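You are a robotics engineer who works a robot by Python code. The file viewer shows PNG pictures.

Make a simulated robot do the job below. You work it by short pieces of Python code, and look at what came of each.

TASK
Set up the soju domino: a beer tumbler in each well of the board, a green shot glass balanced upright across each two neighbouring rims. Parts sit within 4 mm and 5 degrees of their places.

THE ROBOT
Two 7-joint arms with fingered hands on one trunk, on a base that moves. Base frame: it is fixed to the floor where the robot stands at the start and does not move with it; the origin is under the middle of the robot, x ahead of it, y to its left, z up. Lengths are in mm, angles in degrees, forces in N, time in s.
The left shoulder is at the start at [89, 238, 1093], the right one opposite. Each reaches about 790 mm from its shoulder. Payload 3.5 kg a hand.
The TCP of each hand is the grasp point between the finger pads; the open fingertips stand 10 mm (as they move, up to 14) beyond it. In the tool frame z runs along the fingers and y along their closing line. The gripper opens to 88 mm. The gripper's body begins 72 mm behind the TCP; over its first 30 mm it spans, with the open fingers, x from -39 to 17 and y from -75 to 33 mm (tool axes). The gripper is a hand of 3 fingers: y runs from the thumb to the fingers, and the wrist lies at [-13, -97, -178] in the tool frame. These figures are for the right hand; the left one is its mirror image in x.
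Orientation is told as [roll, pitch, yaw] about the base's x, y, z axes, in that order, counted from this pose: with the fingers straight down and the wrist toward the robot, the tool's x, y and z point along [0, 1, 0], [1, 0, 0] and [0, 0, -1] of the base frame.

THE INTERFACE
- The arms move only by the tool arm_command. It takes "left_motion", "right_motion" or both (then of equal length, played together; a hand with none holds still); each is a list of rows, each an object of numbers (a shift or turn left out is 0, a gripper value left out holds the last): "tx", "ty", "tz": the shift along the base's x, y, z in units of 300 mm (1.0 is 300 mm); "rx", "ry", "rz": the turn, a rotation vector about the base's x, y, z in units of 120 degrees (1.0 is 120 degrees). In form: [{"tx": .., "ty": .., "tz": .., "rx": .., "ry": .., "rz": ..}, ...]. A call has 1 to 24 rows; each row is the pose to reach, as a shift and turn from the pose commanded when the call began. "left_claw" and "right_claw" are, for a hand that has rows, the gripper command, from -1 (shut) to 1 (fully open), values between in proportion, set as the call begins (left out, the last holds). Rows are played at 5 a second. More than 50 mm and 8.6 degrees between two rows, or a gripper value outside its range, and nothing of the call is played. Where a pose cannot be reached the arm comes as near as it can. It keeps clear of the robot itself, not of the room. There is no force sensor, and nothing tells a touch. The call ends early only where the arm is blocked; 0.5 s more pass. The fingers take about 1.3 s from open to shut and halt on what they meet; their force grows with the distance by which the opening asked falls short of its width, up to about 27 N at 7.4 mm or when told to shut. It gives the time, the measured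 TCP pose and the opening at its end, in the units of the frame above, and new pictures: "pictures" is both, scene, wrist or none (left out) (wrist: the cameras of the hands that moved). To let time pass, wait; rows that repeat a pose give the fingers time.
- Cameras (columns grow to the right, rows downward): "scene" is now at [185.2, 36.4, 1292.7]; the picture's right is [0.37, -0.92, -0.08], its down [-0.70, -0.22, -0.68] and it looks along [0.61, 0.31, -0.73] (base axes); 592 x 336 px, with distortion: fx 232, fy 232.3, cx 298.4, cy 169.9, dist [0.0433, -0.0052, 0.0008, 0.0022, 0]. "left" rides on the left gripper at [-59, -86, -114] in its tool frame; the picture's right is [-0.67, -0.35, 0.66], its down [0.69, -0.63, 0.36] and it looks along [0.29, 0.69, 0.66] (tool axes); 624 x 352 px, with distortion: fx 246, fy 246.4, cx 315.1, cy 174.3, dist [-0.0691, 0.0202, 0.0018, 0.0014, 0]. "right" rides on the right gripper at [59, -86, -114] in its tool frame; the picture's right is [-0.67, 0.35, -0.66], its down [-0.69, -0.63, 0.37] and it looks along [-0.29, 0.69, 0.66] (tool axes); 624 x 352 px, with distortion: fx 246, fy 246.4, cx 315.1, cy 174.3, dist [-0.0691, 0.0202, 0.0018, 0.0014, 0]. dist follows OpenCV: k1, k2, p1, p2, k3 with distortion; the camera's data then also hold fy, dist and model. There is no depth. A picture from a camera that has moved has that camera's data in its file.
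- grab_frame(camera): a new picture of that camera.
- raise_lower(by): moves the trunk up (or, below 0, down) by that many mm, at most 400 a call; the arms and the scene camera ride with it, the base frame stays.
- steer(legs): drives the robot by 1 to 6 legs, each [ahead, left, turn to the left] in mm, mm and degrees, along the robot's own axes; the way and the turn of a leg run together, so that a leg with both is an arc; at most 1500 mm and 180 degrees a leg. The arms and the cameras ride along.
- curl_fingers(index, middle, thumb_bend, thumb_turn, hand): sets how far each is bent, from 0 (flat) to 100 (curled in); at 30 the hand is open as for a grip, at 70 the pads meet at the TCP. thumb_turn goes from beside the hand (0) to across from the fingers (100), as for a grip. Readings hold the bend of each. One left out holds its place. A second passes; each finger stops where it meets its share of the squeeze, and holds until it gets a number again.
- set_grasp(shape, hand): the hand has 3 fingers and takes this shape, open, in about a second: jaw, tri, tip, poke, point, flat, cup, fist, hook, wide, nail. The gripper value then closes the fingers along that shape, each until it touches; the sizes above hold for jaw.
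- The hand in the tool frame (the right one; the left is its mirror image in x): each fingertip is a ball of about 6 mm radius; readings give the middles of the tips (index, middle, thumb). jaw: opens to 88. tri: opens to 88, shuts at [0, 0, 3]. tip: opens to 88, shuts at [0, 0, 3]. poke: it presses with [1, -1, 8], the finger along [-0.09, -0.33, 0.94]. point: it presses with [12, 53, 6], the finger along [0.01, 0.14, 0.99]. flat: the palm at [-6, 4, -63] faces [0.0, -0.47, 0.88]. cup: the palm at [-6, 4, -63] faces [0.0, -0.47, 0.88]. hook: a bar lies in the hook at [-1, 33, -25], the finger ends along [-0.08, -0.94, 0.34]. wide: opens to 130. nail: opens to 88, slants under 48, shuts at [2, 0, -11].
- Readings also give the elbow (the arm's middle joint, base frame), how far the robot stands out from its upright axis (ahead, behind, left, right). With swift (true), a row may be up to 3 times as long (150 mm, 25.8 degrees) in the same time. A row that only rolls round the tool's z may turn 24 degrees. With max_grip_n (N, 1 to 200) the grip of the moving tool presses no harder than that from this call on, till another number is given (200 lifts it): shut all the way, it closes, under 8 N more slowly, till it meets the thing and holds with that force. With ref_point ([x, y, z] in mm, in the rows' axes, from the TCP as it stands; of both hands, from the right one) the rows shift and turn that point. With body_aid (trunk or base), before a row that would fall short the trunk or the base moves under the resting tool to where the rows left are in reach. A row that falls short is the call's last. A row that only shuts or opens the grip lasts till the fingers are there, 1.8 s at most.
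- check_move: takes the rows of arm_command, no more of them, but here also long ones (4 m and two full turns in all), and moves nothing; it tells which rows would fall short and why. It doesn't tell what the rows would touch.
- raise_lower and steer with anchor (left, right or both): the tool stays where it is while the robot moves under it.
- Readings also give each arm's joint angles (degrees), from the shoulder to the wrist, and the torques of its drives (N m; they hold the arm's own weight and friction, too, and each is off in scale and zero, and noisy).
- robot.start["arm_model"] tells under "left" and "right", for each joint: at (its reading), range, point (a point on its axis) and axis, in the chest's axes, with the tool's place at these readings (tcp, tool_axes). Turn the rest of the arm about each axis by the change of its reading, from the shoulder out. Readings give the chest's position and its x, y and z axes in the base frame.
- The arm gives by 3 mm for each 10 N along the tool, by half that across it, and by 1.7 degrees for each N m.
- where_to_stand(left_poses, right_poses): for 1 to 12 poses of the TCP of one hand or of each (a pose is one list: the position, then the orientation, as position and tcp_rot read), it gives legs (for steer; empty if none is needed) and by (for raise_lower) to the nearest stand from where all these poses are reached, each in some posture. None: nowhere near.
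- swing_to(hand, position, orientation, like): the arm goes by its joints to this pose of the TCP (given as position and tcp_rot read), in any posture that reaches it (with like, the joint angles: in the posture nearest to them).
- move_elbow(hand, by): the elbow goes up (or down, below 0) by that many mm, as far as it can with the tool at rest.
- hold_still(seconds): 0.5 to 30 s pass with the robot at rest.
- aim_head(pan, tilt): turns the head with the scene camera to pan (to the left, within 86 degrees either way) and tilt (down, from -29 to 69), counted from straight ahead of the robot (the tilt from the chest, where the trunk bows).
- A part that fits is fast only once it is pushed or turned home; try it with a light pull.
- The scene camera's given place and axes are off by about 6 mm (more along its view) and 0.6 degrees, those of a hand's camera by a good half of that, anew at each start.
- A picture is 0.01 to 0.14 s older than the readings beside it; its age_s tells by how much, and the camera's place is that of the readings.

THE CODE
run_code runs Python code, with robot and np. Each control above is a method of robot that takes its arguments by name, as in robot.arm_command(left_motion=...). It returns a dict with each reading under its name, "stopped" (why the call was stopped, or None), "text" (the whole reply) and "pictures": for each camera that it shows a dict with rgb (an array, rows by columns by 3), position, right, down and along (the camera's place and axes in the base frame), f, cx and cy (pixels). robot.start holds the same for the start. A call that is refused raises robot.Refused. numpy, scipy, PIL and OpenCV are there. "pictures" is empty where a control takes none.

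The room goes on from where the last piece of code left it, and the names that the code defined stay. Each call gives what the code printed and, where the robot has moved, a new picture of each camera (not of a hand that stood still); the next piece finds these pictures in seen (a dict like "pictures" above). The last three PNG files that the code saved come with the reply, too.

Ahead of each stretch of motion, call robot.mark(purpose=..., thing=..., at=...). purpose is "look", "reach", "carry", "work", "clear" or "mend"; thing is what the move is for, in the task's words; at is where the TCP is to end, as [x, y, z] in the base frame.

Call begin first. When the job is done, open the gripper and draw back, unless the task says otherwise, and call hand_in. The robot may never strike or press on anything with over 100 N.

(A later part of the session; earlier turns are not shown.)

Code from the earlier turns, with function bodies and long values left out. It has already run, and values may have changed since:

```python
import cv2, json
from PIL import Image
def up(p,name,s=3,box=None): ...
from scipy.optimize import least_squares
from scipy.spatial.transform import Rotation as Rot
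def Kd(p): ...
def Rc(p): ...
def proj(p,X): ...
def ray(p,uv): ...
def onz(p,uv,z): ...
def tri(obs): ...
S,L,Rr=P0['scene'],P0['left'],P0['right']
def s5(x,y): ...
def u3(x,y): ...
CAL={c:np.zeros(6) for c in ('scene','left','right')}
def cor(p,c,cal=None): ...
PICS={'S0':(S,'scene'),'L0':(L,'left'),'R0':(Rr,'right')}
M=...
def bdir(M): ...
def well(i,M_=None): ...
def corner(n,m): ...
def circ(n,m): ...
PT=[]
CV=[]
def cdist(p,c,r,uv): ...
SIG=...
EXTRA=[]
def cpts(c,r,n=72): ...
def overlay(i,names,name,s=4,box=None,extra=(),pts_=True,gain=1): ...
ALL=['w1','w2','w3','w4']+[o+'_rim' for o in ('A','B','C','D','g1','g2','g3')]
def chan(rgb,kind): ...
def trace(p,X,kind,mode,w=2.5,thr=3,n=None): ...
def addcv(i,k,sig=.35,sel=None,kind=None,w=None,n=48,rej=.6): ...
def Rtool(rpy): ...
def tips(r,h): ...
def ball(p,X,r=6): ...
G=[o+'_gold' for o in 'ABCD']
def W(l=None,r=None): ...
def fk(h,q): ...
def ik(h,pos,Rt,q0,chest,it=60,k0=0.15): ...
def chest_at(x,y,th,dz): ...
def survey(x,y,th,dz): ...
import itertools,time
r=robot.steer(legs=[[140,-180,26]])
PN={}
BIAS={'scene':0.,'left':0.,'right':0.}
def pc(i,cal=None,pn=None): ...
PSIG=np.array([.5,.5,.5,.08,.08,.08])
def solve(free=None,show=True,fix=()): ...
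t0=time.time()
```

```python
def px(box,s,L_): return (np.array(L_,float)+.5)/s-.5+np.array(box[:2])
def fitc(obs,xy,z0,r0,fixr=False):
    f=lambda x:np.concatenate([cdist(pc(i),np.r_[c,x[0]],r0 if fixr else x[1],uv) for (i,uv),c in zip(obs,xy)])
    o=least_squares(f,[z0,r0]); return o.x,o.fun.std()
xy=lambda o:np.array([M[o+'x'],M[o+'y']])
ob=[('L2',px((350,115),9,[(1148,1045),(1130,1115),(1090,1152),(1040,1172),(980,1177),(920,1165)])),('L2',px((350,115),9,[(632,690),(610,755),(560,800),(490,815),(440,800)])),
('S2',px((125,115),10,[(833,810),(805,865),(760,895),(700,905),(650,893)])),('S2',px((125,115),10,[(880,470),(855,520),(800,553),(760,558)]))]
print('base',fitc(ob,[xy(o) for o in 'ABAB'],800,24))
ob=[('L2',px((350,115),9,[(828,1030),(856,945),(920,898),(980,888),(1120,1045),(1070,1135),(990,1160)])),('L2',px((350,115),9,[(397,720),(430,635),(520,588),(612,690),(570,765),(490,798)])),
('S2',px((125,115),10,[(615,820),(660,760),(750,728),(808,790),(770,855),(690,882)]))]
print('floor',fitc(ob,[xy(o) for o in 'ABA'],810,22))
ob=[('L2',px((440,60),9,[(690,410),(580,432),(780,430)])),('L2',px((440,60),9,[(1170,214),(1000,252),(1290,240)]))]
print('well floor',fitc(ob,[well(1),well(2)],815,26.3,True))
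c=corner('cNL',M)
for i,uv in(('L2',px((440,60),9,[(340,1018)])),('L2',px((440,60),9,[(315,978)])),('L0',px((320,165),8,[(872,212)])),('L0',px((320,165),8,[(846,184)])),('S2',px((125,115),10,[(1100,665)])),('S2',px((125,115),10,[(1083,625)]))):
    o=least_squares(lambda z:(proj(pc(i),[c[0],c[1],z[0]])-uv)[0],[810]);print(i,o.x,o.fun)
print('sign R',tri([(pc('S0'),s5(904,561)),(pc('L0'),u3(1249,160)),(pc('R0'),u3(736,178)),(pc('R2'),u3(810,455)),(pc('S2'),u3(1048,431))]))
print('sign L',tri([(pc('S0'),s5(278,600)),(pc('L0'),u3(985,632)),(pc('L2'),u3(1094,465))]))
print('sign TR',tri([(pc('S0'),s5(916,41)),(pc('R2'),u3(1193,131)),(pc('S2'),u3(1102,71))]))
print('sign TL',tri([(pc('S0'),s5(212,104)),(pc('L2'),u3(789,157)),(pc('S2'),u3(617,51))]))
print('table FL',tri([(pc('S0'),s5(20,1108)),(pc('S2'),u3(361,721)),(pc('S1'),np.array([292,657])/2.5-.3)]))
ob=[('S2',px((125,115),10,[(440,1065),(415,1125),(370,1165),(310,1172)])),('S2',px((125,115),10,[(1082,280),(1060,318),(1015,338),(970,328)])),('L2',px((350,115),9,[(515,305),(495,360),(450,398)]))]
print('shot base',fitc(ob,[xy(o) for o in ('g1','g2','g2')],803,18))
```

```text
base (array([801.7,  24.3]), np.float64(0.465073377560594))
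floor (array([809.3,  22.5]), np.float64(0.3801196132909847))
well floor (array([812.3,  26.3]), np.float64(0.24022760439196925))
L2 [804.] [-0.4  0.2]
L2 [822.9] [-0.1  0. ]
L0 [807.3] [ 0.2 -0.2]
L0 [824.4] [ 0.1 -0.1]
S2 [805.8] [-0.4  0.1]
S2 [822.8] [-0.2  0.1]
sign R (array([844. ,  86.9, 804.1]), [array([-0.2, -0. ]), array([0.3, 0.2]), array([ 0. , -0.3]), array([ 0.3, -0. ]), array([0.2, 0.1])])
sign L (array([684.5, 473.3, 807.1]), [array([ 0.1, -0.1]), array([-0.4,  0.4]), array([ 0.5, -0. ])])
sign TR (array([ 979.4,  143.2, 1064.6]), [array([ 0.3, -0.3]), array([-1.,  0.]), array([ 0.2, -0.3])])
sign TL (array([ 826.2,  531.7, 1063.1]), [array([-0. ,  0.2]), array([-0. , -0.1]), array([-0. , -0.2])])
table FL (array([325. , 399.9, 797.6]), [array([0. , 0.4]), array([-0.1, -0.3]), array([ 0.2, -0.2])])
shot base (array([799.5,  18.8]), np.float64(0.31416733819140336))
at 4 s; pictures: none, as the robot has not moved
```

```python
dz=803.5-M['zt']; M['zt']+=dz
for k in('H','hg','h'): M[k]-=dz
ST=dict(r)   # last readings
CMD={h:(np.array(r[h+'_position'],float),Rtool(r[h+'_tcp_rot'])) for h in('left','right')}
def path(h,wps,rpy=None,v=36,n=None,blend=35,tail=0,rspan=(0,1)):
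    p0,Rs=CMD[h]; P=[p0]+[np.array(w,float) for w in wps]; dense=[P[0]]
    for i in range(1,len(P)-1):
        a,b,c=P[i-1],P[i],P[i+1]; la=np.linalg.norm(b-a);lc=np.linalg.norm(c-b)
        s=b+(a-b)/la*min(blend,la*(.5 if i>1 else .7)); e=b+(c-b)/lc*min(blend,lc*(.5 if i<len(P)-2 else .7))
        dense+=[(1-t)**2*s+2*t*(1-t)*b+t*t*e for t in np.linspace(0,1,12)]
    dense=np.array(dense+[P[-1]]); s=np.r_[0,np.cumsum(np.linalg.norm(np.diff(dense,axis=0),axis=1)+1e-9)]
    rv=Rot.from_matrix(Rtool(rpy)@Rs.T).as_rotvec(degrees=True) if rpy is not None else np.zeros(3)
    n=n or int(max(np.ceil(s[-1]/v*1.33),np.ceil(np.linalg.norm(rv)/(rspan[1]-rspan[0])/6*1.33),2))
    t=(np.arange(n)+.5)/n; w=np.minimum(1,np.minimum(t,1-t)/.25+.05); u=np.cumsum(w)/w.sum()
    out=[]
    for k in u:
        p=np.array([np.interp(k*s[-1],s,dense[:,j]) for j in range(3)]); d=(p-p0)/300; q=rv*np.clip((k-rspan[0])/(rspan[1]-rspan[0]),0,1)/120
        out.append(dict(tx=d[0],ty=d[1],tz=d[2],rx=q[0],ry=q[1],rz=q[2]))
    out=[{k:float(v) for k,v in o.items()} for o in out]
    return out+[out[-1]]*tail
NP=[3]
def play(left=None,right=None,pictures='both',**kw):
    a={}
    n=max(len(x) for x in(left,right) if x)
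    for h,x in(('left',left),('right',right)):
        if x: a[h+'_motion']=x+[x[-1]]*(n-len(x))
    r=robot.arm_command(**a,pictures=pictures,**kw); ST.update(r)
    for h,x in(('left',left),('right',right)):
        if x:
            o=x[-1];p,R=CMD[h]; CMD[h]=(p+300*np.array([o['tx'],o['ty'],o['tz']]),Rot.from_rotvec(120*np.array([o['rx'],o['ry'],o['rz']]),degrees=True).as_matrix()@R)
            print(h,'pos',r[h+'_position'],'rot',r[h+'_tcp_rot'],'err',np.array(r[h+'_position'])-CMD[h][0],'w',r[h+'_gripper_width'],'q',r[h+'_joint angles'])
    print('t',r['t'],'stopped',r['stopped'],'chest',r['chest position'])
    if r['stopped']: print(r['text'])
    if r['pictures']:
        for c,p in r['pictures'].items(): PICS[c[0].upper()+str(NP[0])]=(p,c)
        print('pics',NP[0],list(r['pictures'])); NP[0]+=1
    return r
def chk(left=None,right=None):
    a={}
    n=max(len(x) for x in(left,right) if x)
    for h,x in(('left',left),('right',right)):
        if x: a[h+'_motion']=x+[x[-1]]*(n-len(x))
    t=robot.check_move(**a)['text'];print(t);return t
lr=path('left',[[*xy('A'),1010],[*xy('A'),955]],[0,0,10],n=9)
rr=path('right',[[*xy('C'),1000],[*xy('C'),955]],[0,0,20],n=9)
chk(lr,rr)
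chk(path('left',[[*xy('A'),1000],[*xy('A'),890],[*xy('A'),950],[*well(2),950],[*well(2),900]],[0,0,10],n=24,blend=2),path('right',[[*xy('C'),1000],[*xy('C'),890],[*xy('C'),950],[*well(4),950],[*well(4),900]],[0,0,20],n=24,blend=2))
```

```text
every row is in reach
left fingertips at the last pose, as now bent (base frame): [[534.0, 340.0, 954.0], [532.0, 354.0, 953.0], [435.0, 328.0, 955.0]]
right fingertips at the last pose, as now bent (base frame): [[836.0, -65.0, 955.0], [842.0, -78.0, 954.0], [745.0, -104.0, 956.0]]
every row is in reach
left fingertips at the last pose, as now bent (base frame): [[680.0, 155.0, 899.0], [678.0, 169.0, 898.0], [581.0, 143.0, 900.0]]
right fingertips at the last pose, as now bent (base frame): [[681.0, 47.0, 900.0], [687.0, 35.0, 899.0], [590.0, 9.0, 901.0]]
at 4 s; pictures: scene
```

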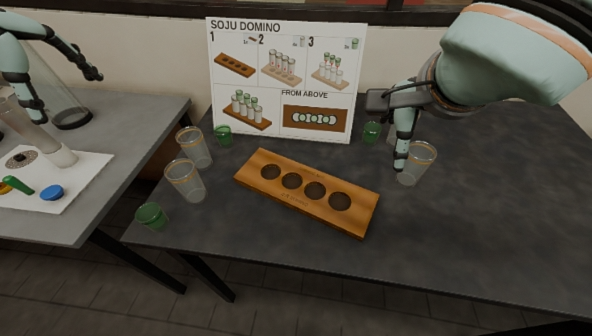

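```python
robot.mark(purpose='reach',thing='beer tumbler',at=[float(M['Ax']),float(M['Ay']),890])
r=play(lr,rr)
overlay('S3',ALL+G,'a.png',4,(110,60,480,260));overlay('L3',ALL+G,'b.png',4,(230,20,624,352),gain=1.5);overlay('R3',ALL+G,'c.png',4,(30,20,420,352),gain=1.3)
```

```text
left pos [485.1, 336.6, 958.4] rot [-0.2, 0.1, 9.8] err [-1.  -0.3  3.4] w 87.8 q [41.4, 84.5, -15.6, 124.3, 98.1, -83.5, 58.0]
right pos [791.5, -88.3, 957.2] rot [0.2, 0.0, 20.1] err [-1.3 -2.1  2.2] w 87.7 q [95.8, 73.7, -76.7, 110.9, -140.0, 83.2, -132.0]
t 6.6 stopped None chest [209.3, -124.7, 1094.2]
pics 3 ['scene', 'right', 'left']
Traceback (most recent call last):
  File "code14", line 4, in <module>
    overlay('S3',ALL+G,'a.png',4,(110,60,480,260));overlay('L3',ALL+G,'b.png',4,(230,20,624,352),gain=1.5);overlay('R3',ALL+G,'c.png',4,(30,20,420,352),gain=1.3)
                                                                                                           ~~~~~~~^^^^^^^^^^^^^^^^^^^^^^^^^^^^^^^^^^^^^^^^^^^^^^^
  File "code4", line 74, in overlay
    for q in T(proj(p,X)): cv2.circle(im,tuple(np.round(q*16).astype(int).tolist()),16,(0,255,255),-1,cv2.LINE_AA,4)
                           ~~~~~~~~~~^^^^^^^^^^^^^^^^^^^^^^^^^^^^^^^^^^^^^^^^^^^^^^^^^^^^^^^^^^^^^^^^^^^^^^^^^^^^^^^
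cv2.error: OpenCV(4.12.0) :-1: error: (-5:Bad argument) in function 'circle'
> Overload resolution failed:
>  - Can't parse 'center'. Sequence item with index 0 has a wrong type
>  - Can't parse 'center'. Sequence item with index 0 has a wrong type
at 7 s; pictures: scene, right, left, a.png, b.png
```

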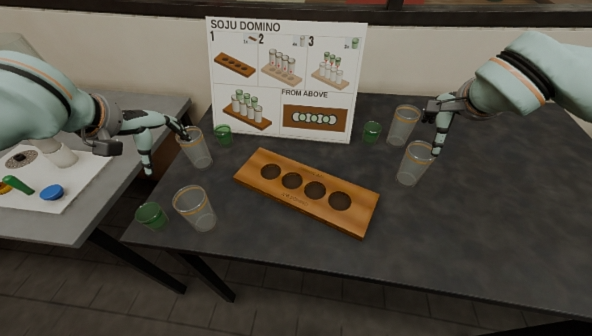

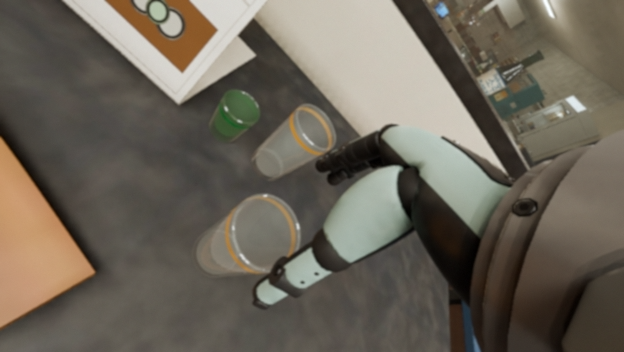

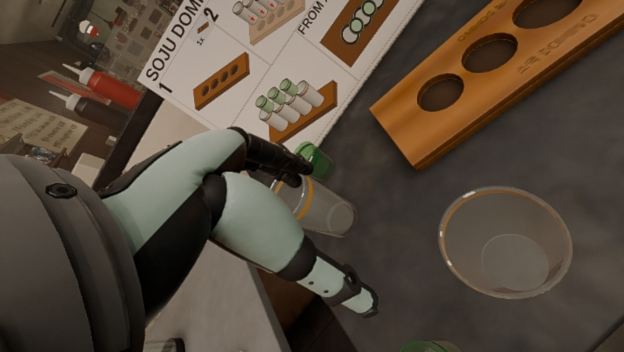

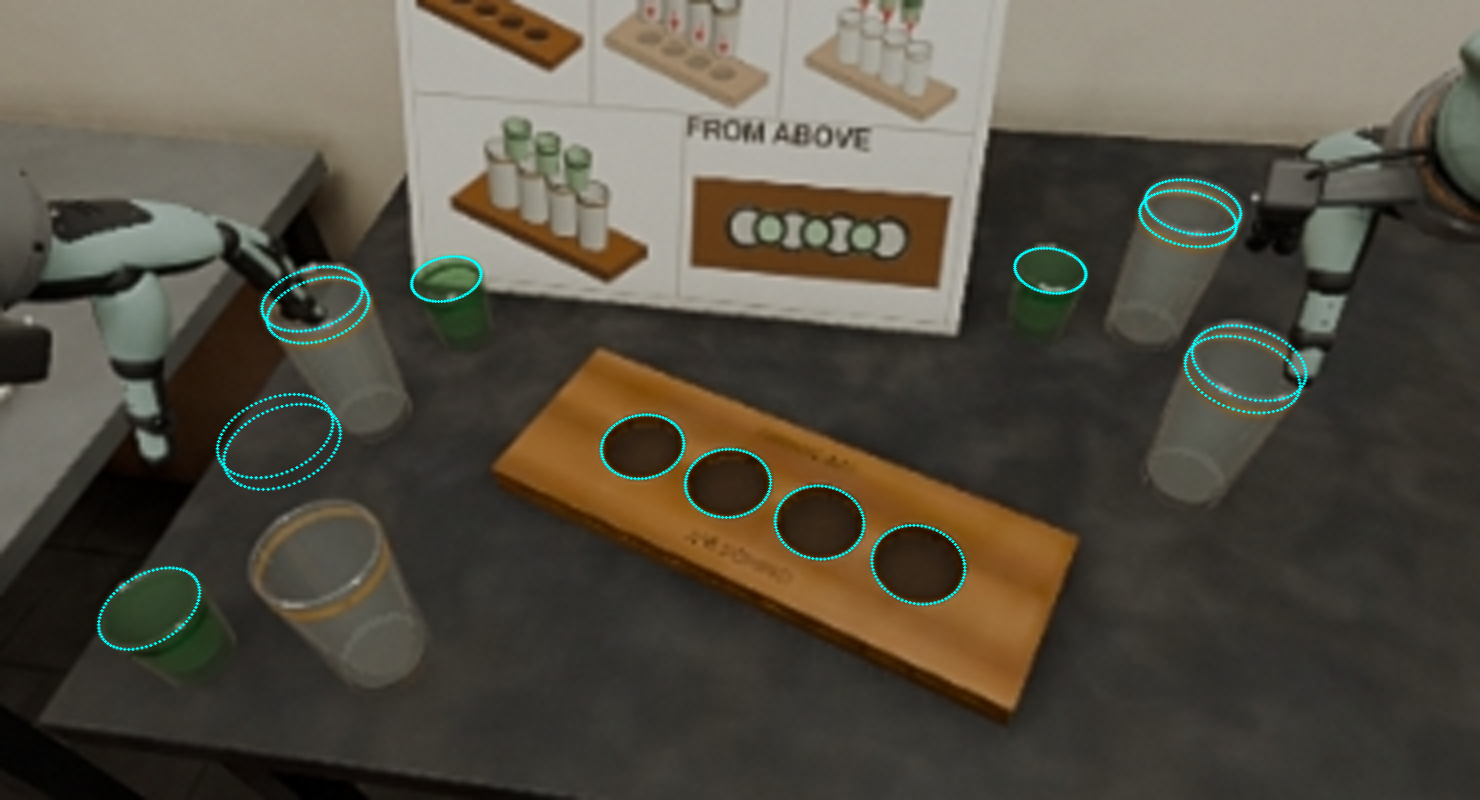

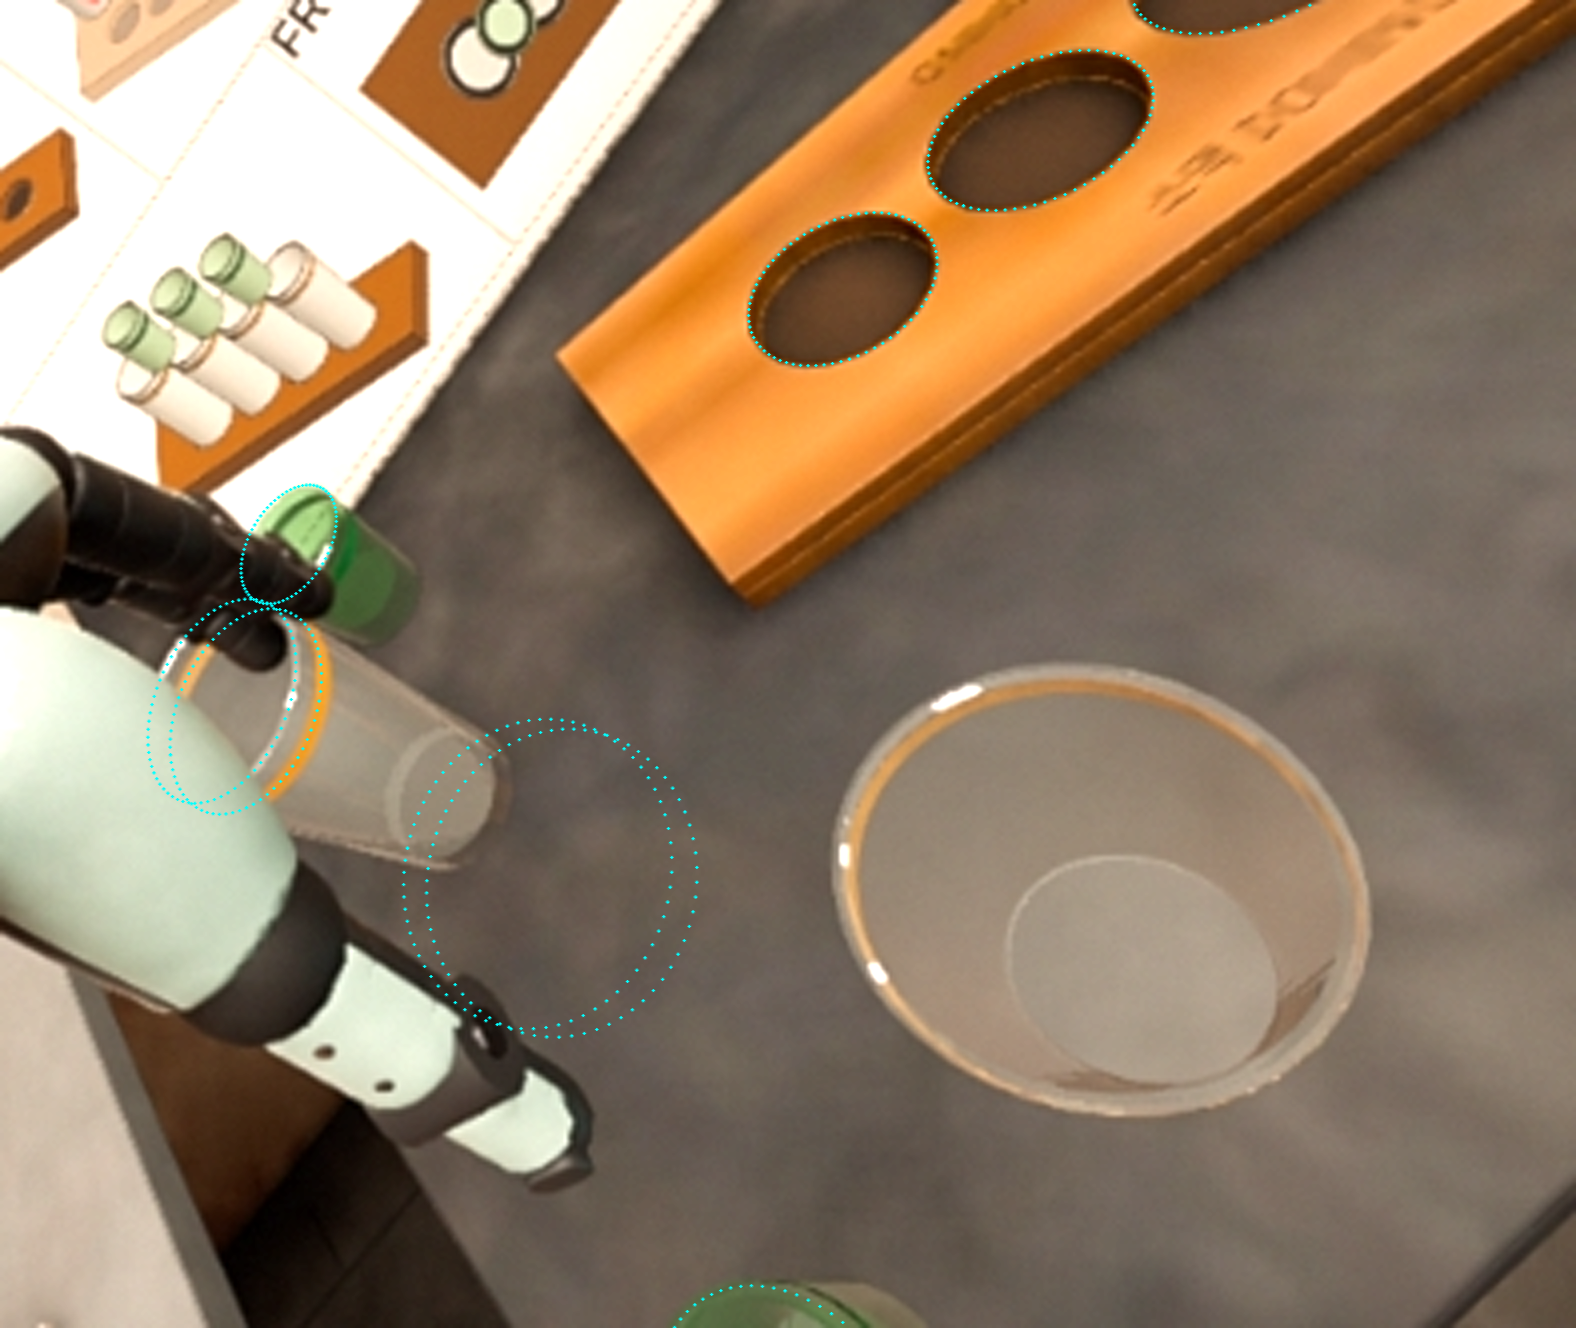

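```python
def overlay(i,names,name,s=4,box=None,extra=(),pts_=True,gain=1):
    p=pc(i); im=p['rgb']; box=box or (0,0,im.shape[1],im.shape[0])
    im=cv2.resize(im[box[1]:box[3],box[0]:box[2]],None,fx=s,fy=s,interpolation=cv2.INTER_CUBIC)
    im=np.clip(im*float(gain),0,255).astype(np.uint8)
    T=lambda uv:((uv-np.array(box[:2])+.5)*s-.5)
    def dot(q,c):
        if abs(q).max()<5000: cv2.circle(im,tuple(np.round(q*16).astype(int).tolist()),16,c,-1,cv2.LINE_AA,4)
    for X in [cpts(*circ(n,M)) for n in names]+list(extra):
        Y=(X-p['position'])@Rc(p).T; X=X[np.hypot(Y[:,0],Y[:,1])<1.8*Y[:,2]]
        if len(X):
            for q in T(proj(p,X)): dot(q,(0,255,255))
    if pts_:
      for j,k,uv,_ in CV:
        if j==i:
            for q in T(uv): dot(q,(255,0,0))
    Image.fromarray(im).save(name)
zr=M['zt']+M['H']
a=onz(pc('L3'),px((230,20),4,[(838,860),(1075,668),(1364,910),(1130,1110)]),zr); b=onz(pc('S3'),px((110,60),4,[(319,556)]),zr); print(a.mean(0),b)
M['Ex'],M['Ey']=b[0,:2]
for _ in range(2):
    n,d=addcv('S3','E_gold',sig=.3); M['Ex']+=d[0];M['Ey']+=d[1];print(n,d)
print(addcv('L3','E_rim',w=3,sig=.35),addcv('L3','E_gold',w=2.5,sel=lambda a,uv:abs(a)<80),addcv('S3','E_rim',w=1.5))
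for k in ('w1','w2','w3','w4'): addcv('S3',k,sig=.2)
for k in ('w1','w2'): print(addcv('L3',k,sig=.2))
for o in 'CD': print(o,addcv('S3',o+'_gold',sig=.3,w=2))
thumbR=lambda a,uv:~((uv[:,1]>250)&(uv[:,0]>266))
print(addcv('R3','C_gold',w=3,sig=.3,sel=thumbR),addcv('R3','C_rim',w=2.5,sel=thumbR))
fingR=lambda a,uv:~((uv[:,1]>147)&(uv[:,0]>316))
print(addcv('R3','D_gold',w=2.5,sig=.3,sel=fingR),addcv('R3','D_rim',w=2,sel=fingR),addcv('R3','g3_rim',sel=lambda a,uv:abs(a)<95))
PT[:]=[x for x in PT if x[1][0]=='c']
PT+=[('L3','cFL',px((230,20),4,[(556,355)])[0],.6),('L3','cNL',px((230,20),4,[(732,583)])[0],.6),('R3','cFR',np.array([95.,271]),1)]
D=solve(fix=('zt',));print([d for d in D if d[0][1:]=='3'])
NM=['w1','w2','w3','w4']+[o+k for o in 'BCDE' for k in('_rim','_gold')]+['g1_rim','g2_rim','g3_rim']
M.update(rb=24.3,rf=22.5,hf=7,rsb=18.8)
overlay('L3',NM+['E_floor','B_floor','B_base'],'b.png',4,(230,20,624,352),gain=1.5);overlay('R3',NM+['C_base','D_base','g3_base'],'c.png',6,(170,60,370,320),gain=1.3)
```

```text
[444.3 261.6 909.7] [[444.6 258.8 909.7]]
48 [1.2 3.5 0. ]
47 [-0.  -0.   0.1]
(39, array([-0.2,  0.7,  0.4])) (22, array([0.1, 0.9, 0.1])) (47, array([-0.1,  0.2,  0.1]))
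(48, array([-0.1,  0.4, -0.1]))
(48, array([0.1, 0.6, 0. ]))
C (44, array([ 0.4, -0.3,  0. ]))
D (48, array([ 0.4, -0.5, -0.1]))
(40, array([ 1.1, -0.6,  0.5])) (38, array([ 1.3, -0.7,  0.4]))
(41, array([ 2.1, -0.7,  0.3])) (42, array([ 2.6, -0.5,  0.1])) (22, array([ 3. , -1.2, -0.1]))
cost 103.8
bx 634.0±1.3, by 121.2±1.1, ba 2.7±0.1, sp 62.6±0.2, zb 825.3±2.1, rw 26.3±0.1, bl 168.3±0.5, bw 59.5±0.4, H 107.8±2.0, rt 28.6±0.1, hg 98.8±2.0, rg 29.3±0.1, h 52.3±2.1, rs 23.8±0.1, Ax 486.3±1.2, Ay 337.2±1.0, Bx 570.8±1.3, By 403.3±1.1, Cx 792.3±1.6, Cy -85.4±1.6, Dx 915.9±1.9, Dy -23.5±1.7, g1x 393.3±1.2, g1y 356.1±1.1, g2x 665.7±1.6, g2y 405.1±1.5, g3x 883.1±1.8, g3y 43.8±1.6, Ex 445.8±1.1, Ey 263.0±1.0
scene [0.16, -3.84, 6.2, 0.52, 0.02, -0.03] [1.36, 1.57, 1.88, 0.09, 0.11, 0.11] 0.03
left [0.31, -0.9, 2.48, 0.29, 0.04, -0.19] [1.39, 1.15, 1.68, 0.12, 0.11, 0.11] -0.03
right [-0.06, 1.97, -4.51, 0.36, 0.16, 0.03] [1.46, 1.44, 1.78, 0.13, 0.1, 0.11] 0.18
[('L3', 'cFL', array([-0.2, -0.2])), ('L3', 'cNL', array([-0.5, -0. ])), ('R3', 'cFR', array([0., 0.])), ('S3', 'E_gold', 47, 0.0, 0.12), ('L3', 'E_rim', 39, -0.1, 0.28), ('L3', 'E_gold', 22, -0.11, 0.26), ('S3', 'E_rim', 47, 0.02, 0.18), ('S3', 'w1', 48, 0.0, 0.09), ('S3', 'w2', 48, 0.02, 0.09), ('S3', 'w3', 48, -0.02, 0.11), ('S3', 'w4', 48, -0.02, 0.09), ('L3', 'w1', 48, 0.04, 0.13), ('L3', 'w2', 48, -0.01, 0.13), ('S3', 'C_gold', 44, 0.05, 0.15), ('S3', 'D_gold', 48, 0.06, 0.18), ('R3', 'C_gold', 40, -0.16, 0.14), ('R3', 'C_rim', 38, -0.06, 0.19), ('R3', 'D_gold', 41, -0.01, 0.11), ('R3', 'D_rim', 42, 0.13, 0.15), ('R3', 'g3_rim', 22, 0.06, 0.28)]
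at 7 s; pictures: b.png, c.png
```

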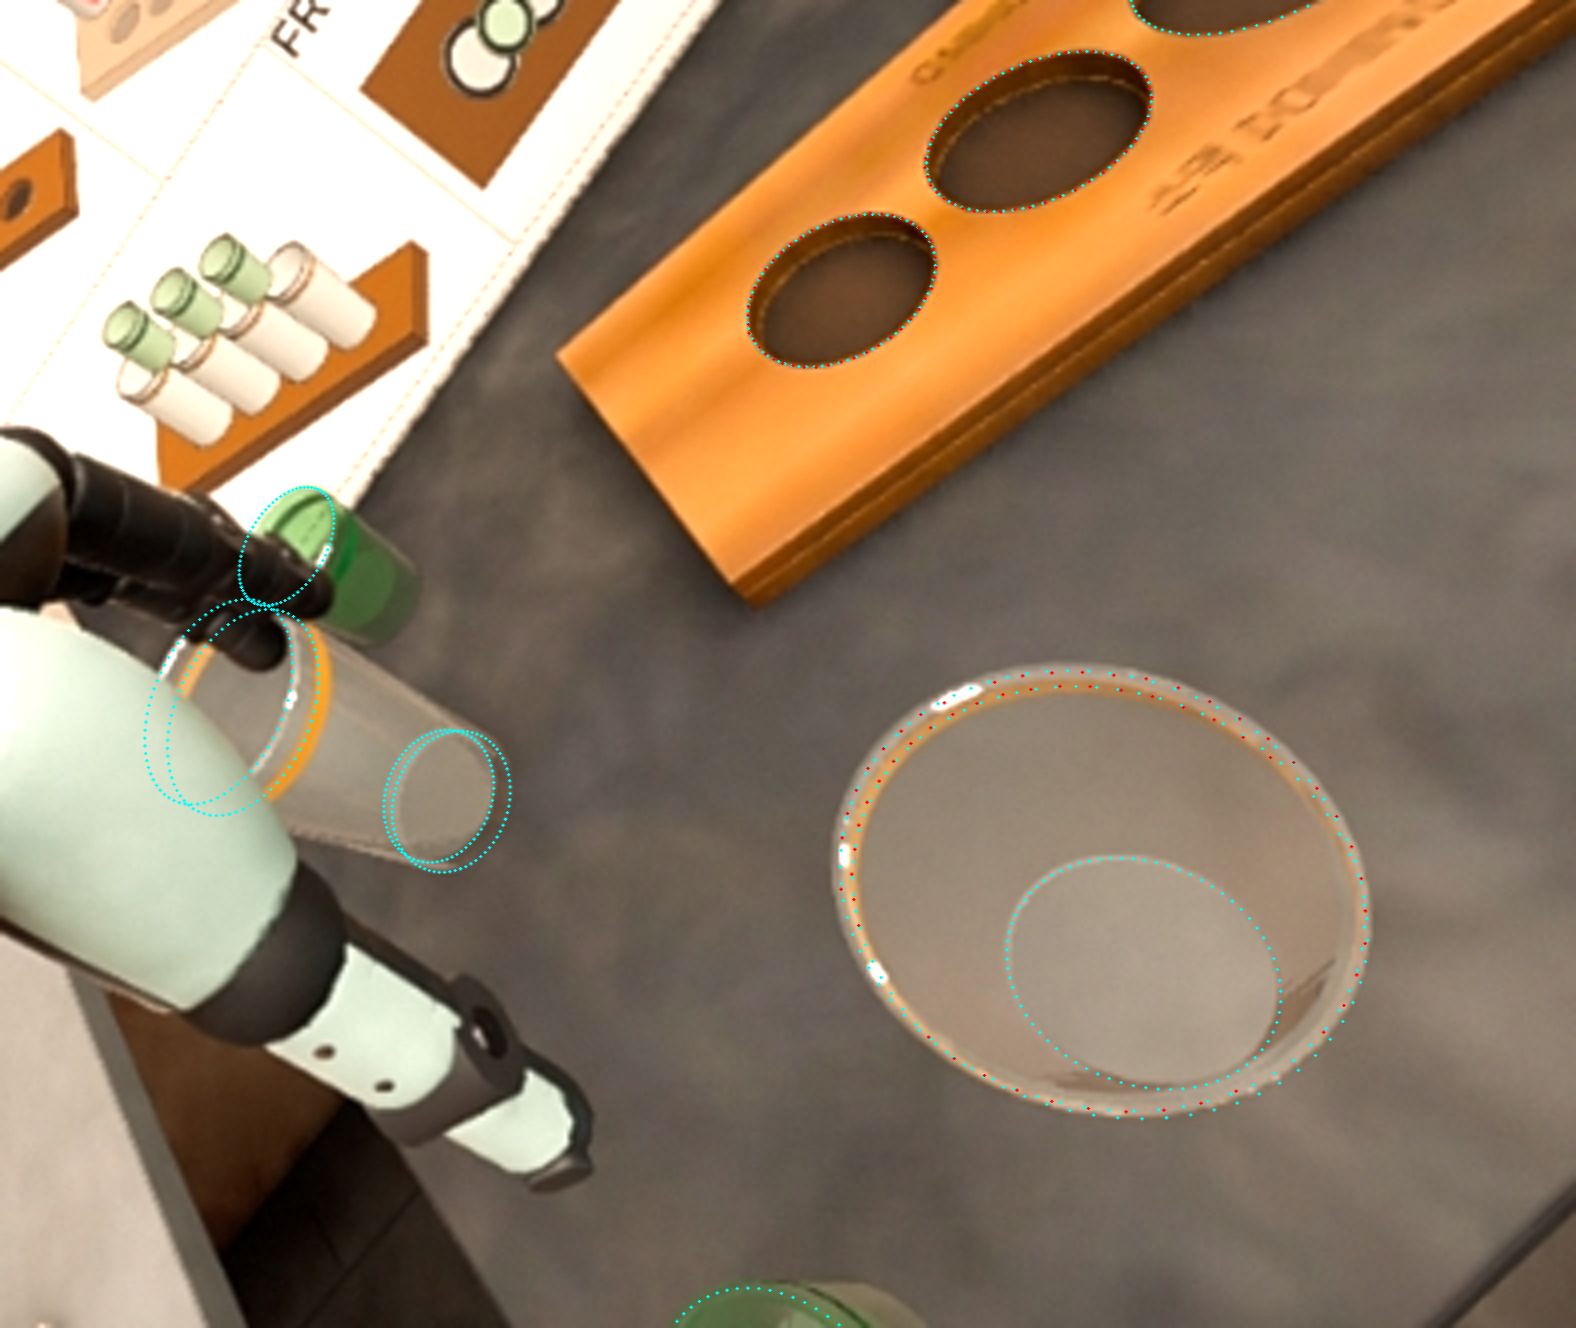

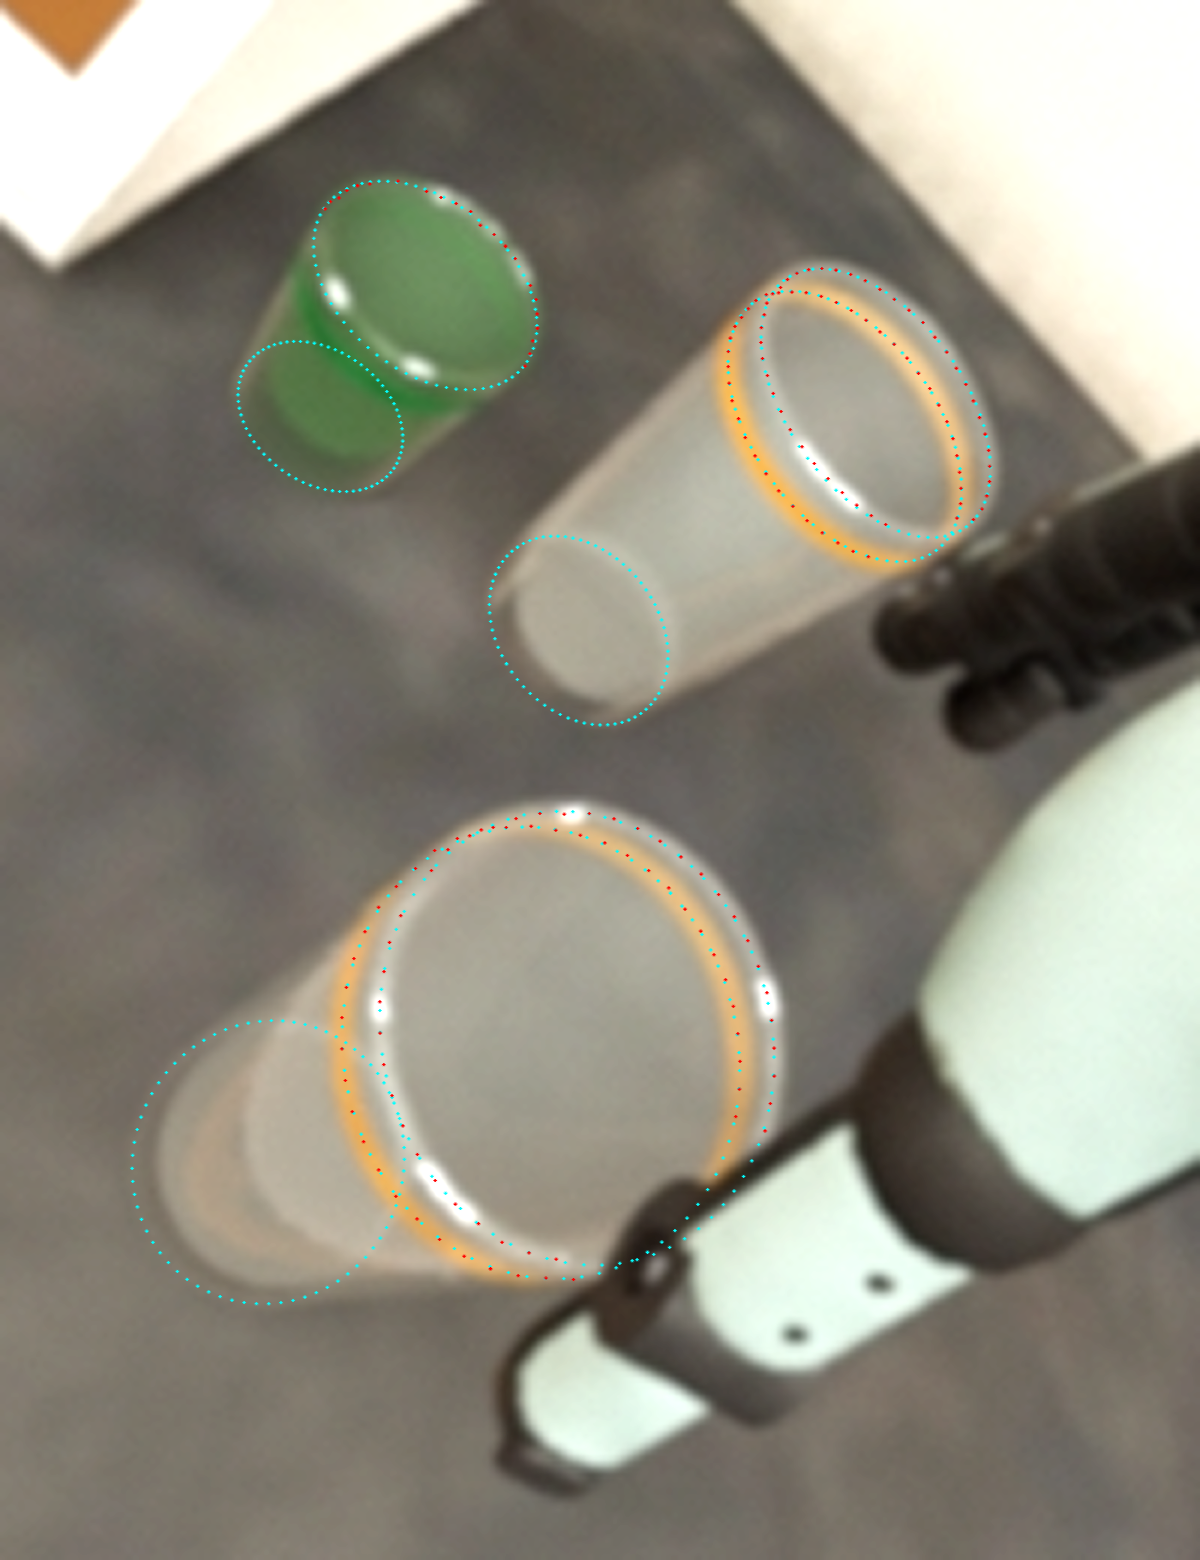

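```python
def sync(*hs):
    for h in hs or('left','right'): CMD[h]=(np.array(ST[h+'_position'],float),Rtool(ST[h+'_tcp_rot']))
sync()
def gpos(h,c,z,yaw):
    # TCP so that the glass's axis lies between thumb and the middle of the two fingers
    return np.r_[c,z]-Rtool([0,0,yaw])@np.array([1.2 if h=='left' else -1.,0,0])
t=chk(path('left',[gpos('left',xy('E'),950,3),gpos('left',xy('E'),894,3)],[0,0,3],n=8))
if t.startswith('every'):
    robot.mark(purpose='reach',thing='beer tumbler',at=gpos('left',xy('E'),895,3).tolist())
    r=play(path('left',[gpos('left',xy('E'),956,3),gpos('left',xy('E'),934,3)],[0,0,3],n=5,blend=20))
    i='L%d'%(NP[0]-1)
    overlay(i,NM+['E_floor'],'b.png',4,(230,20,624,352),gain=1.5)
```

```text
every row is in reach
left fingertips at the last pose, as now bent (base frame): [[494.0, 259.0, 890.0], [495.0, 273.0, 889.0], [395.0, 259.0, 891.0]]
left pos [444.7, 260.8, 931.9] rot [0.4, -0.2, 3.3] err [-1.1 -1.  -2.1] w 87.8 q [34.0, 85.4, -14.2, 140.7, 91.4, -81.2, 65.7]
t 8.0 stopped None chest [208.4, -125.5, 1097.6]
pics 4 ['scene', 'left']
at 8 s; pictures: scene, left, b.png
```

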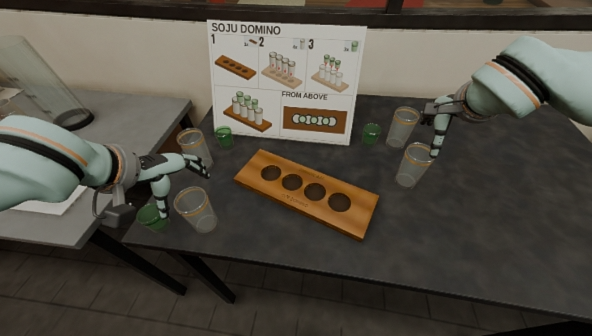

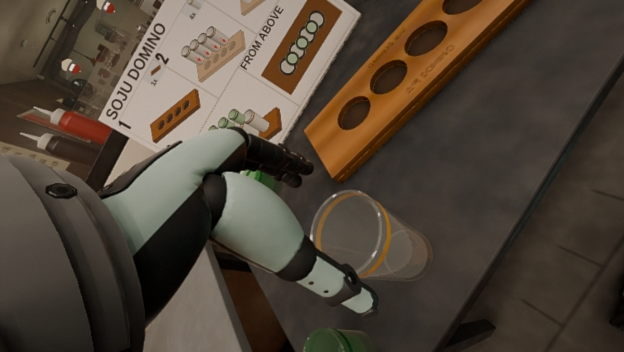

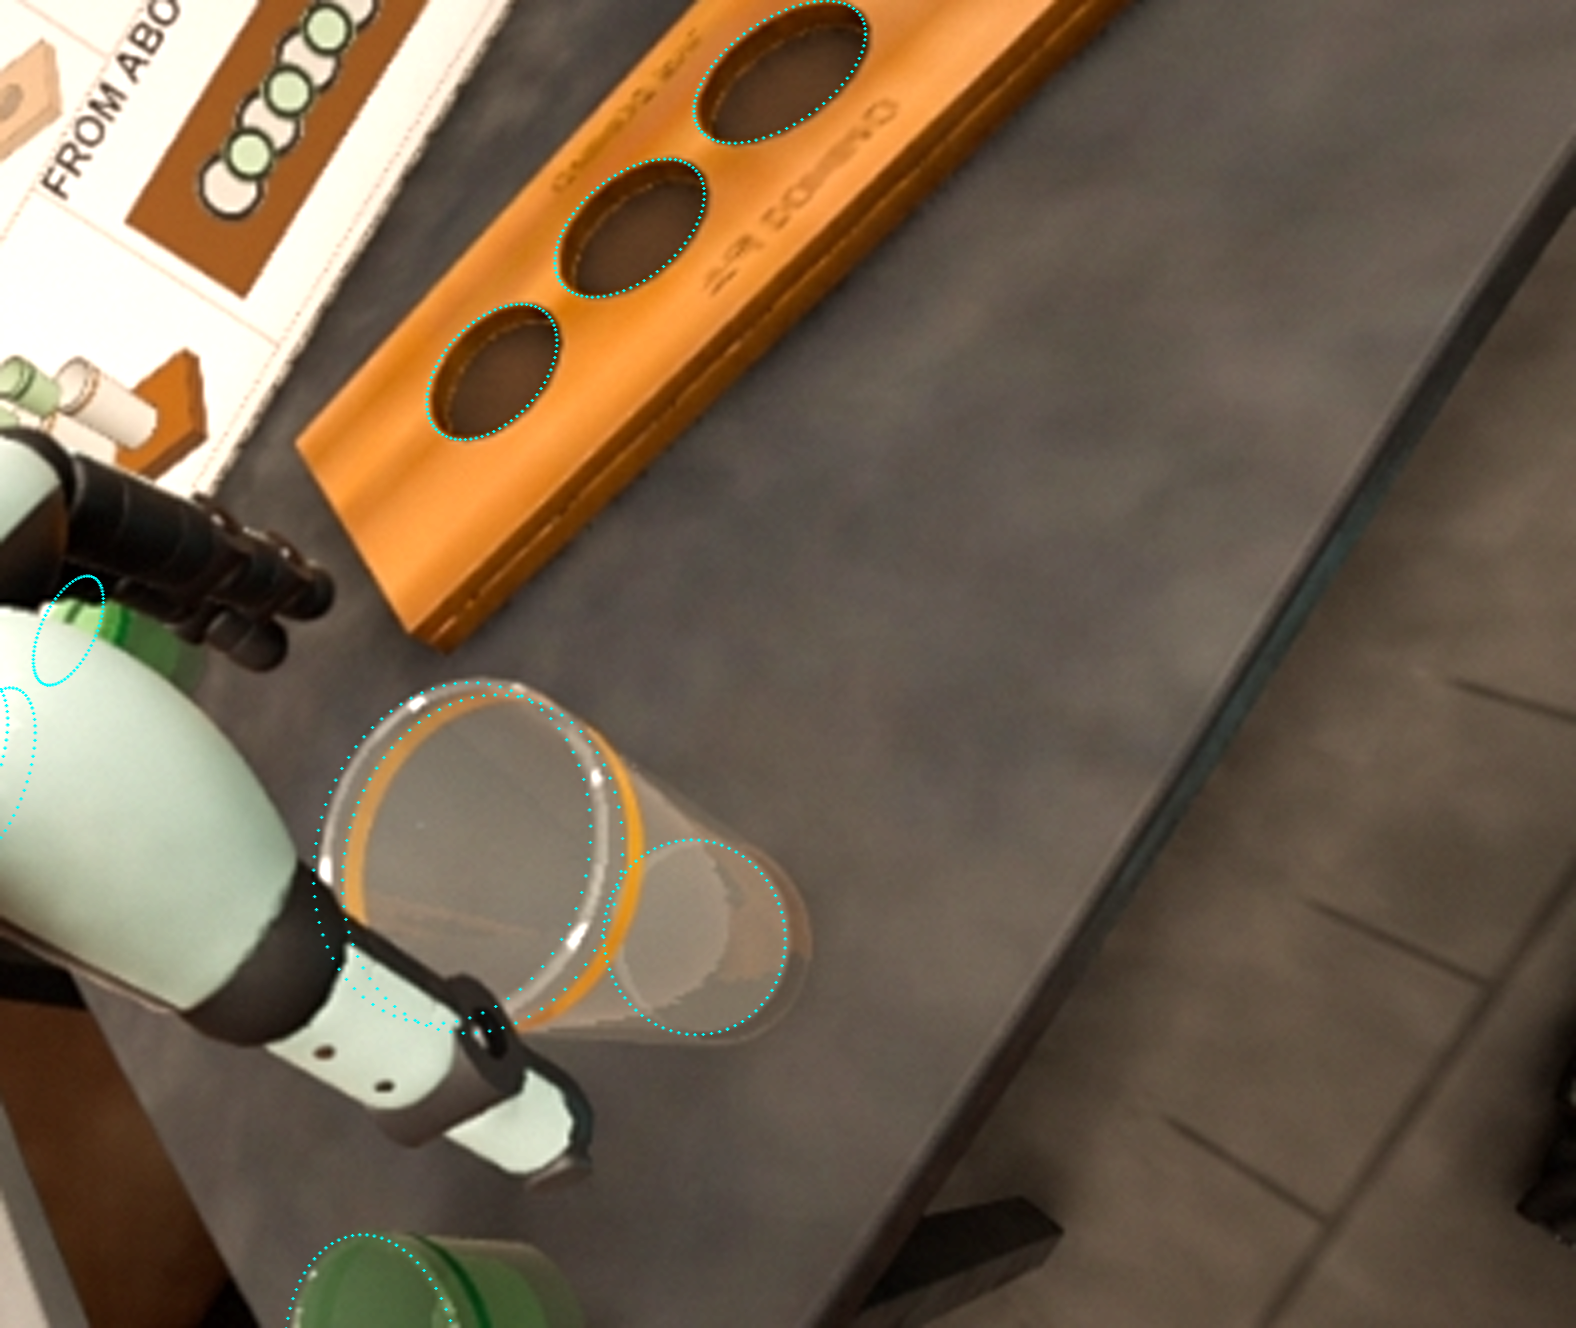

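```python
PSIG=np.array([.9,.9,.9,.1,.1,.1])
thumbL=lambda a,uv:~((uv[:,1]>236+0.0*(uv[:,0]-310))&(uv[:,0]<363)&(uv[:,1]>236+(uv[:,0]-310)*.55-4))
print(addcv('L4','E_rim',w=4,sel=thumbL),addcv('L4','E_gold',w=4,sel=thumbL,sig=.3))
for k in ('w1','w2','w3'): print(addcv('L4',k,sig=.2))
for k in ('w1','w2','w3','w4'): addcv('S4',k,sig=.2)
for o in 'CDE': print(o,addcv('S4',o+'_gold',sig=.3,w=2))
FIX=('zt','rb','rf','hf','rsb')
D=solve(fix=FIX);print([d for d in D if d[0][1:]=='4']); print({k:v.round(2).tolist() for k,v in PN.items()})
def seen_at(i,X):
    """where a model point lies in the frame of this picture's readings (own pose noise taken out)"""
    a=pc(i); b=pc(i,pn={}); return b['position']+((np.array(X,float)-a['position'])@Rc(a).T)@Rc(b)
print(seen_at('L4',circ('E_rim',M)[0]),seen_at('R3',circ('C_rim',M)[0]))
overlay('L4',NM+['E_floor'],'b.png',7,(290,160,460,330),gain=1.5)
```

```text
(28, array([-1.6, -2. , -0.3])) (32, array([-1.6, -1.9, -0.3]))
(48, array([-1.9, -1.1, -0.2]))
(48, array([-1.9, -0.7, -0.2]))
(48, array([-2. , -0.1, -0.1]))
C (43, array([ 0.4, -0.1, -0.1]))
D (48, array([ 0.4,  0. , -0.2]))
E (48, array([ 0.2, -0.3,  0. ]))
cost 111.0
bx 634.2±1.6, by 121.2±1.4, ba 2.7±0.2, sp 62.8±0.2, zb 824.1±2.2, rw 26.4±0.1, bl 168.7±0.6, bw 59.7±0.4, H 106.6±2.1, rt 28.7±0.1, hg 97.6±2.1, rg 29.4±0.1, h 51.0±2.2, rs 23.8±0.1, Ax 486.2±1.4, Ay 337.8±1.3, Bx 571.0±1.6, By 404.0±1.4, Cx 793.1±2.0, Cy -85.9±1.8, Dx 916.9±2.3, Dy -23.7±1.9, g1x 392.9±1.4, g1y 356.7±1.3, g2x 666.0±1.9, g2y 405.8±1.7, g3x 883.8±2.2, g3y 43.7±1.8, Ex 445.5±1.4, Ey 263.2±1.2
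scene [0.41, -3.27, 5.94, 0.5, 0.01, -0.04] [1.56, 1.64, 2.09, 0.1, 0.12, 0.12] 0.04
left [-0.2, -0.47, 2.6, 0.25, 0.09, -0.19] [1.48, 1.3, 1.85, 0.13, 0.11, 0.11] -0.0
right [0.12, 2.27, -3.99, 0.35, 0.11, -0.01] [1.55, 1.61, 1.98, 0.14, 0.11, 0.12] 0.2
[('L4', 'E_rim', 28, -0.01, 0.19), ('L4', 'E_gold', 32, 0.01, 0.11), ('L4', 'w1', 48, 0.05, 0.09), ('L4', 'w2', 48, 0.04, 0.1), ('L4', 'w3', 48, -0.01, 0.11), ('S4', 'w1', 48, 0.0, 0.1), ('S4', 'w2', 48, 0.02, 0.1), ('S4', 'w3', 48, -0.04, 0.08), ('S4', 'w4', 48, -0.01, 0.09), ('S4', 'C_gold', 43, 0.04, 0.14), ('S4', 'D_gold', 48, 0.09, 0.17), ('S4', 'E_gold', 48, 0.01, 0.16)]
{'S0': [0.01, 0.12, 0.1, 0.02, 0.02, 0.01], 'L0': [-0.88, -0.19, -0.29, 0.01, -0.0, 0.02], 'R0': [0.64, 0.6, -0.45, -0.03, 0.04, 0.0], 'S1': [-0.06, -0.04, -0.26, 0.01, -0.0, -0.02], 'S2': [0.16, -0.09, 0.28, -0.0, -0.0, -0.0], 'L2': [0.88, -0.01, 0.23, -0.05, 0.04, -0.02], 'R2': [-0.17, -0.43, -0.08, 0.0, 0.05, 0.01], 'S3': [-0.07, -0.12, 0.03, -0.0, -0.01, -0.0], 'R3': [-0.43, 0.18, 0.22, 0.08, -0.08, -0.02], 'L3': [1.05, 0.21, 0.48, 0.07, -0.06, -0.06], 'S4': [-0.03, -0.02, -0.03, -0.01, -0.0, 0.01], 'L4': [-1.11, -0.09, -0.2, 0.01, 0.03, 0.03]}
[445.2 262.7 909.2] [793.2 -86.3 910.6]
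at 8 s; pictures: b.png
```

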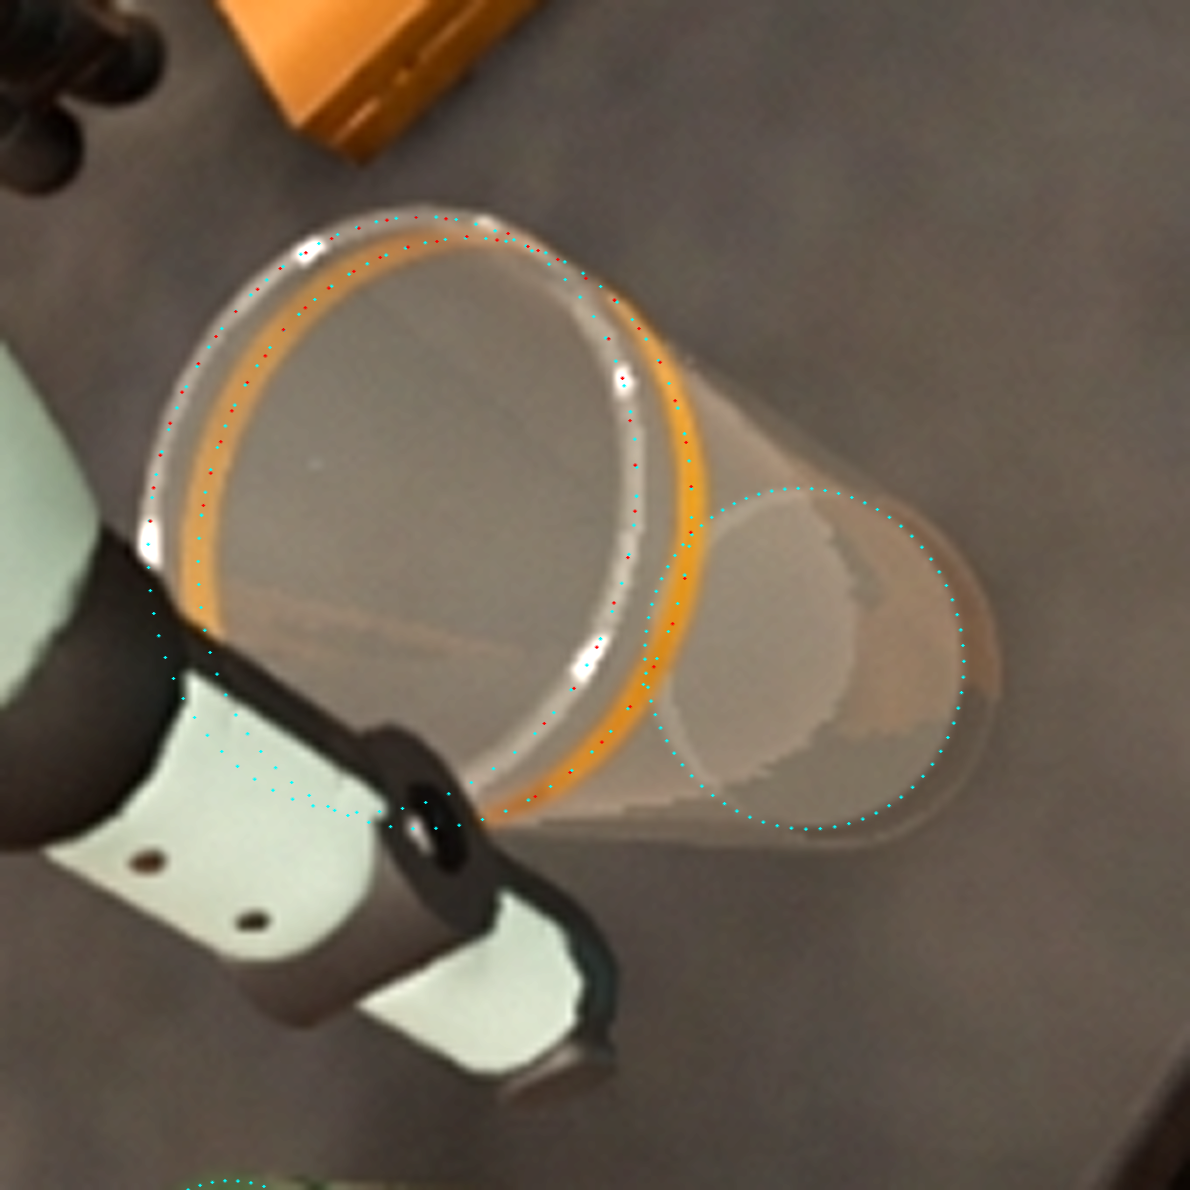

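```python
sync('left'); CMD['left']=(CMD['left'][0],Rtool([.2,-.1,3.15]))
c=seen_at('L4',circ('E_rim',M)[0]); tgt=gpos('left',c[:2],c[2]-16,3)
robot.mark(purpose='reach',thing='beer tumbler',at=tgt.tolist())
r=play(path('left',[tgt],[0,0,3],n=4),pictures='wrist')
Z=[dict(tx=0.)]
def still(): return [dict(tx=0.,ty=0.,tz=0.,rx=0.,ry=0.,rz=0.)]
r=play(still(),left_claw=-1,max_grip_n=12)
print(r['left_fingertips'],r['left_bend'])
overlay('L5',NM+['E_floor'],'a.png',7,(270,140,460,330),gain=1.5)
overlay('L6',NM+['E_floor'],'b.png',7,(270,140,460,330),gain=1.5)
overlay('S6',NM+['E_floor'],'c.png',9,(120,140,260,260),gain=1.5)
```

```text
left pos [445.3, 263.0, 893.5] rot [0.3, -0.2, 2.8] err [0.  1.5 0.3] w 87.8 q [28.9, 81.1, -17.1, 139.9, 82.4, -78.7, 63.3]
t 9.1 stopped None chest [208.2, -125.8, 1097.7]
pics 5 ['left']
left pos [445.3, 263.2, 893.4] rot [0.3, -0.2, 2.8] err [0.  1.7 0.2] w 50.5 q [28.9, 81.1, -17.1, 139.8, 82.4, -78.7, 63.3]
t 11.1 stopped None chest [208.2, -125.7, 1097.6]
pics 6 ['scene', 'left']
[[-4.9, 32.8, 3.4], [10.0, 32.9, 3.2], [0.3, -30.4, 2.1]] [46.0, 46.0, 48.0, 100.0]
at 11 s; pictures: scene, left, a.png, b.png, c.png
```

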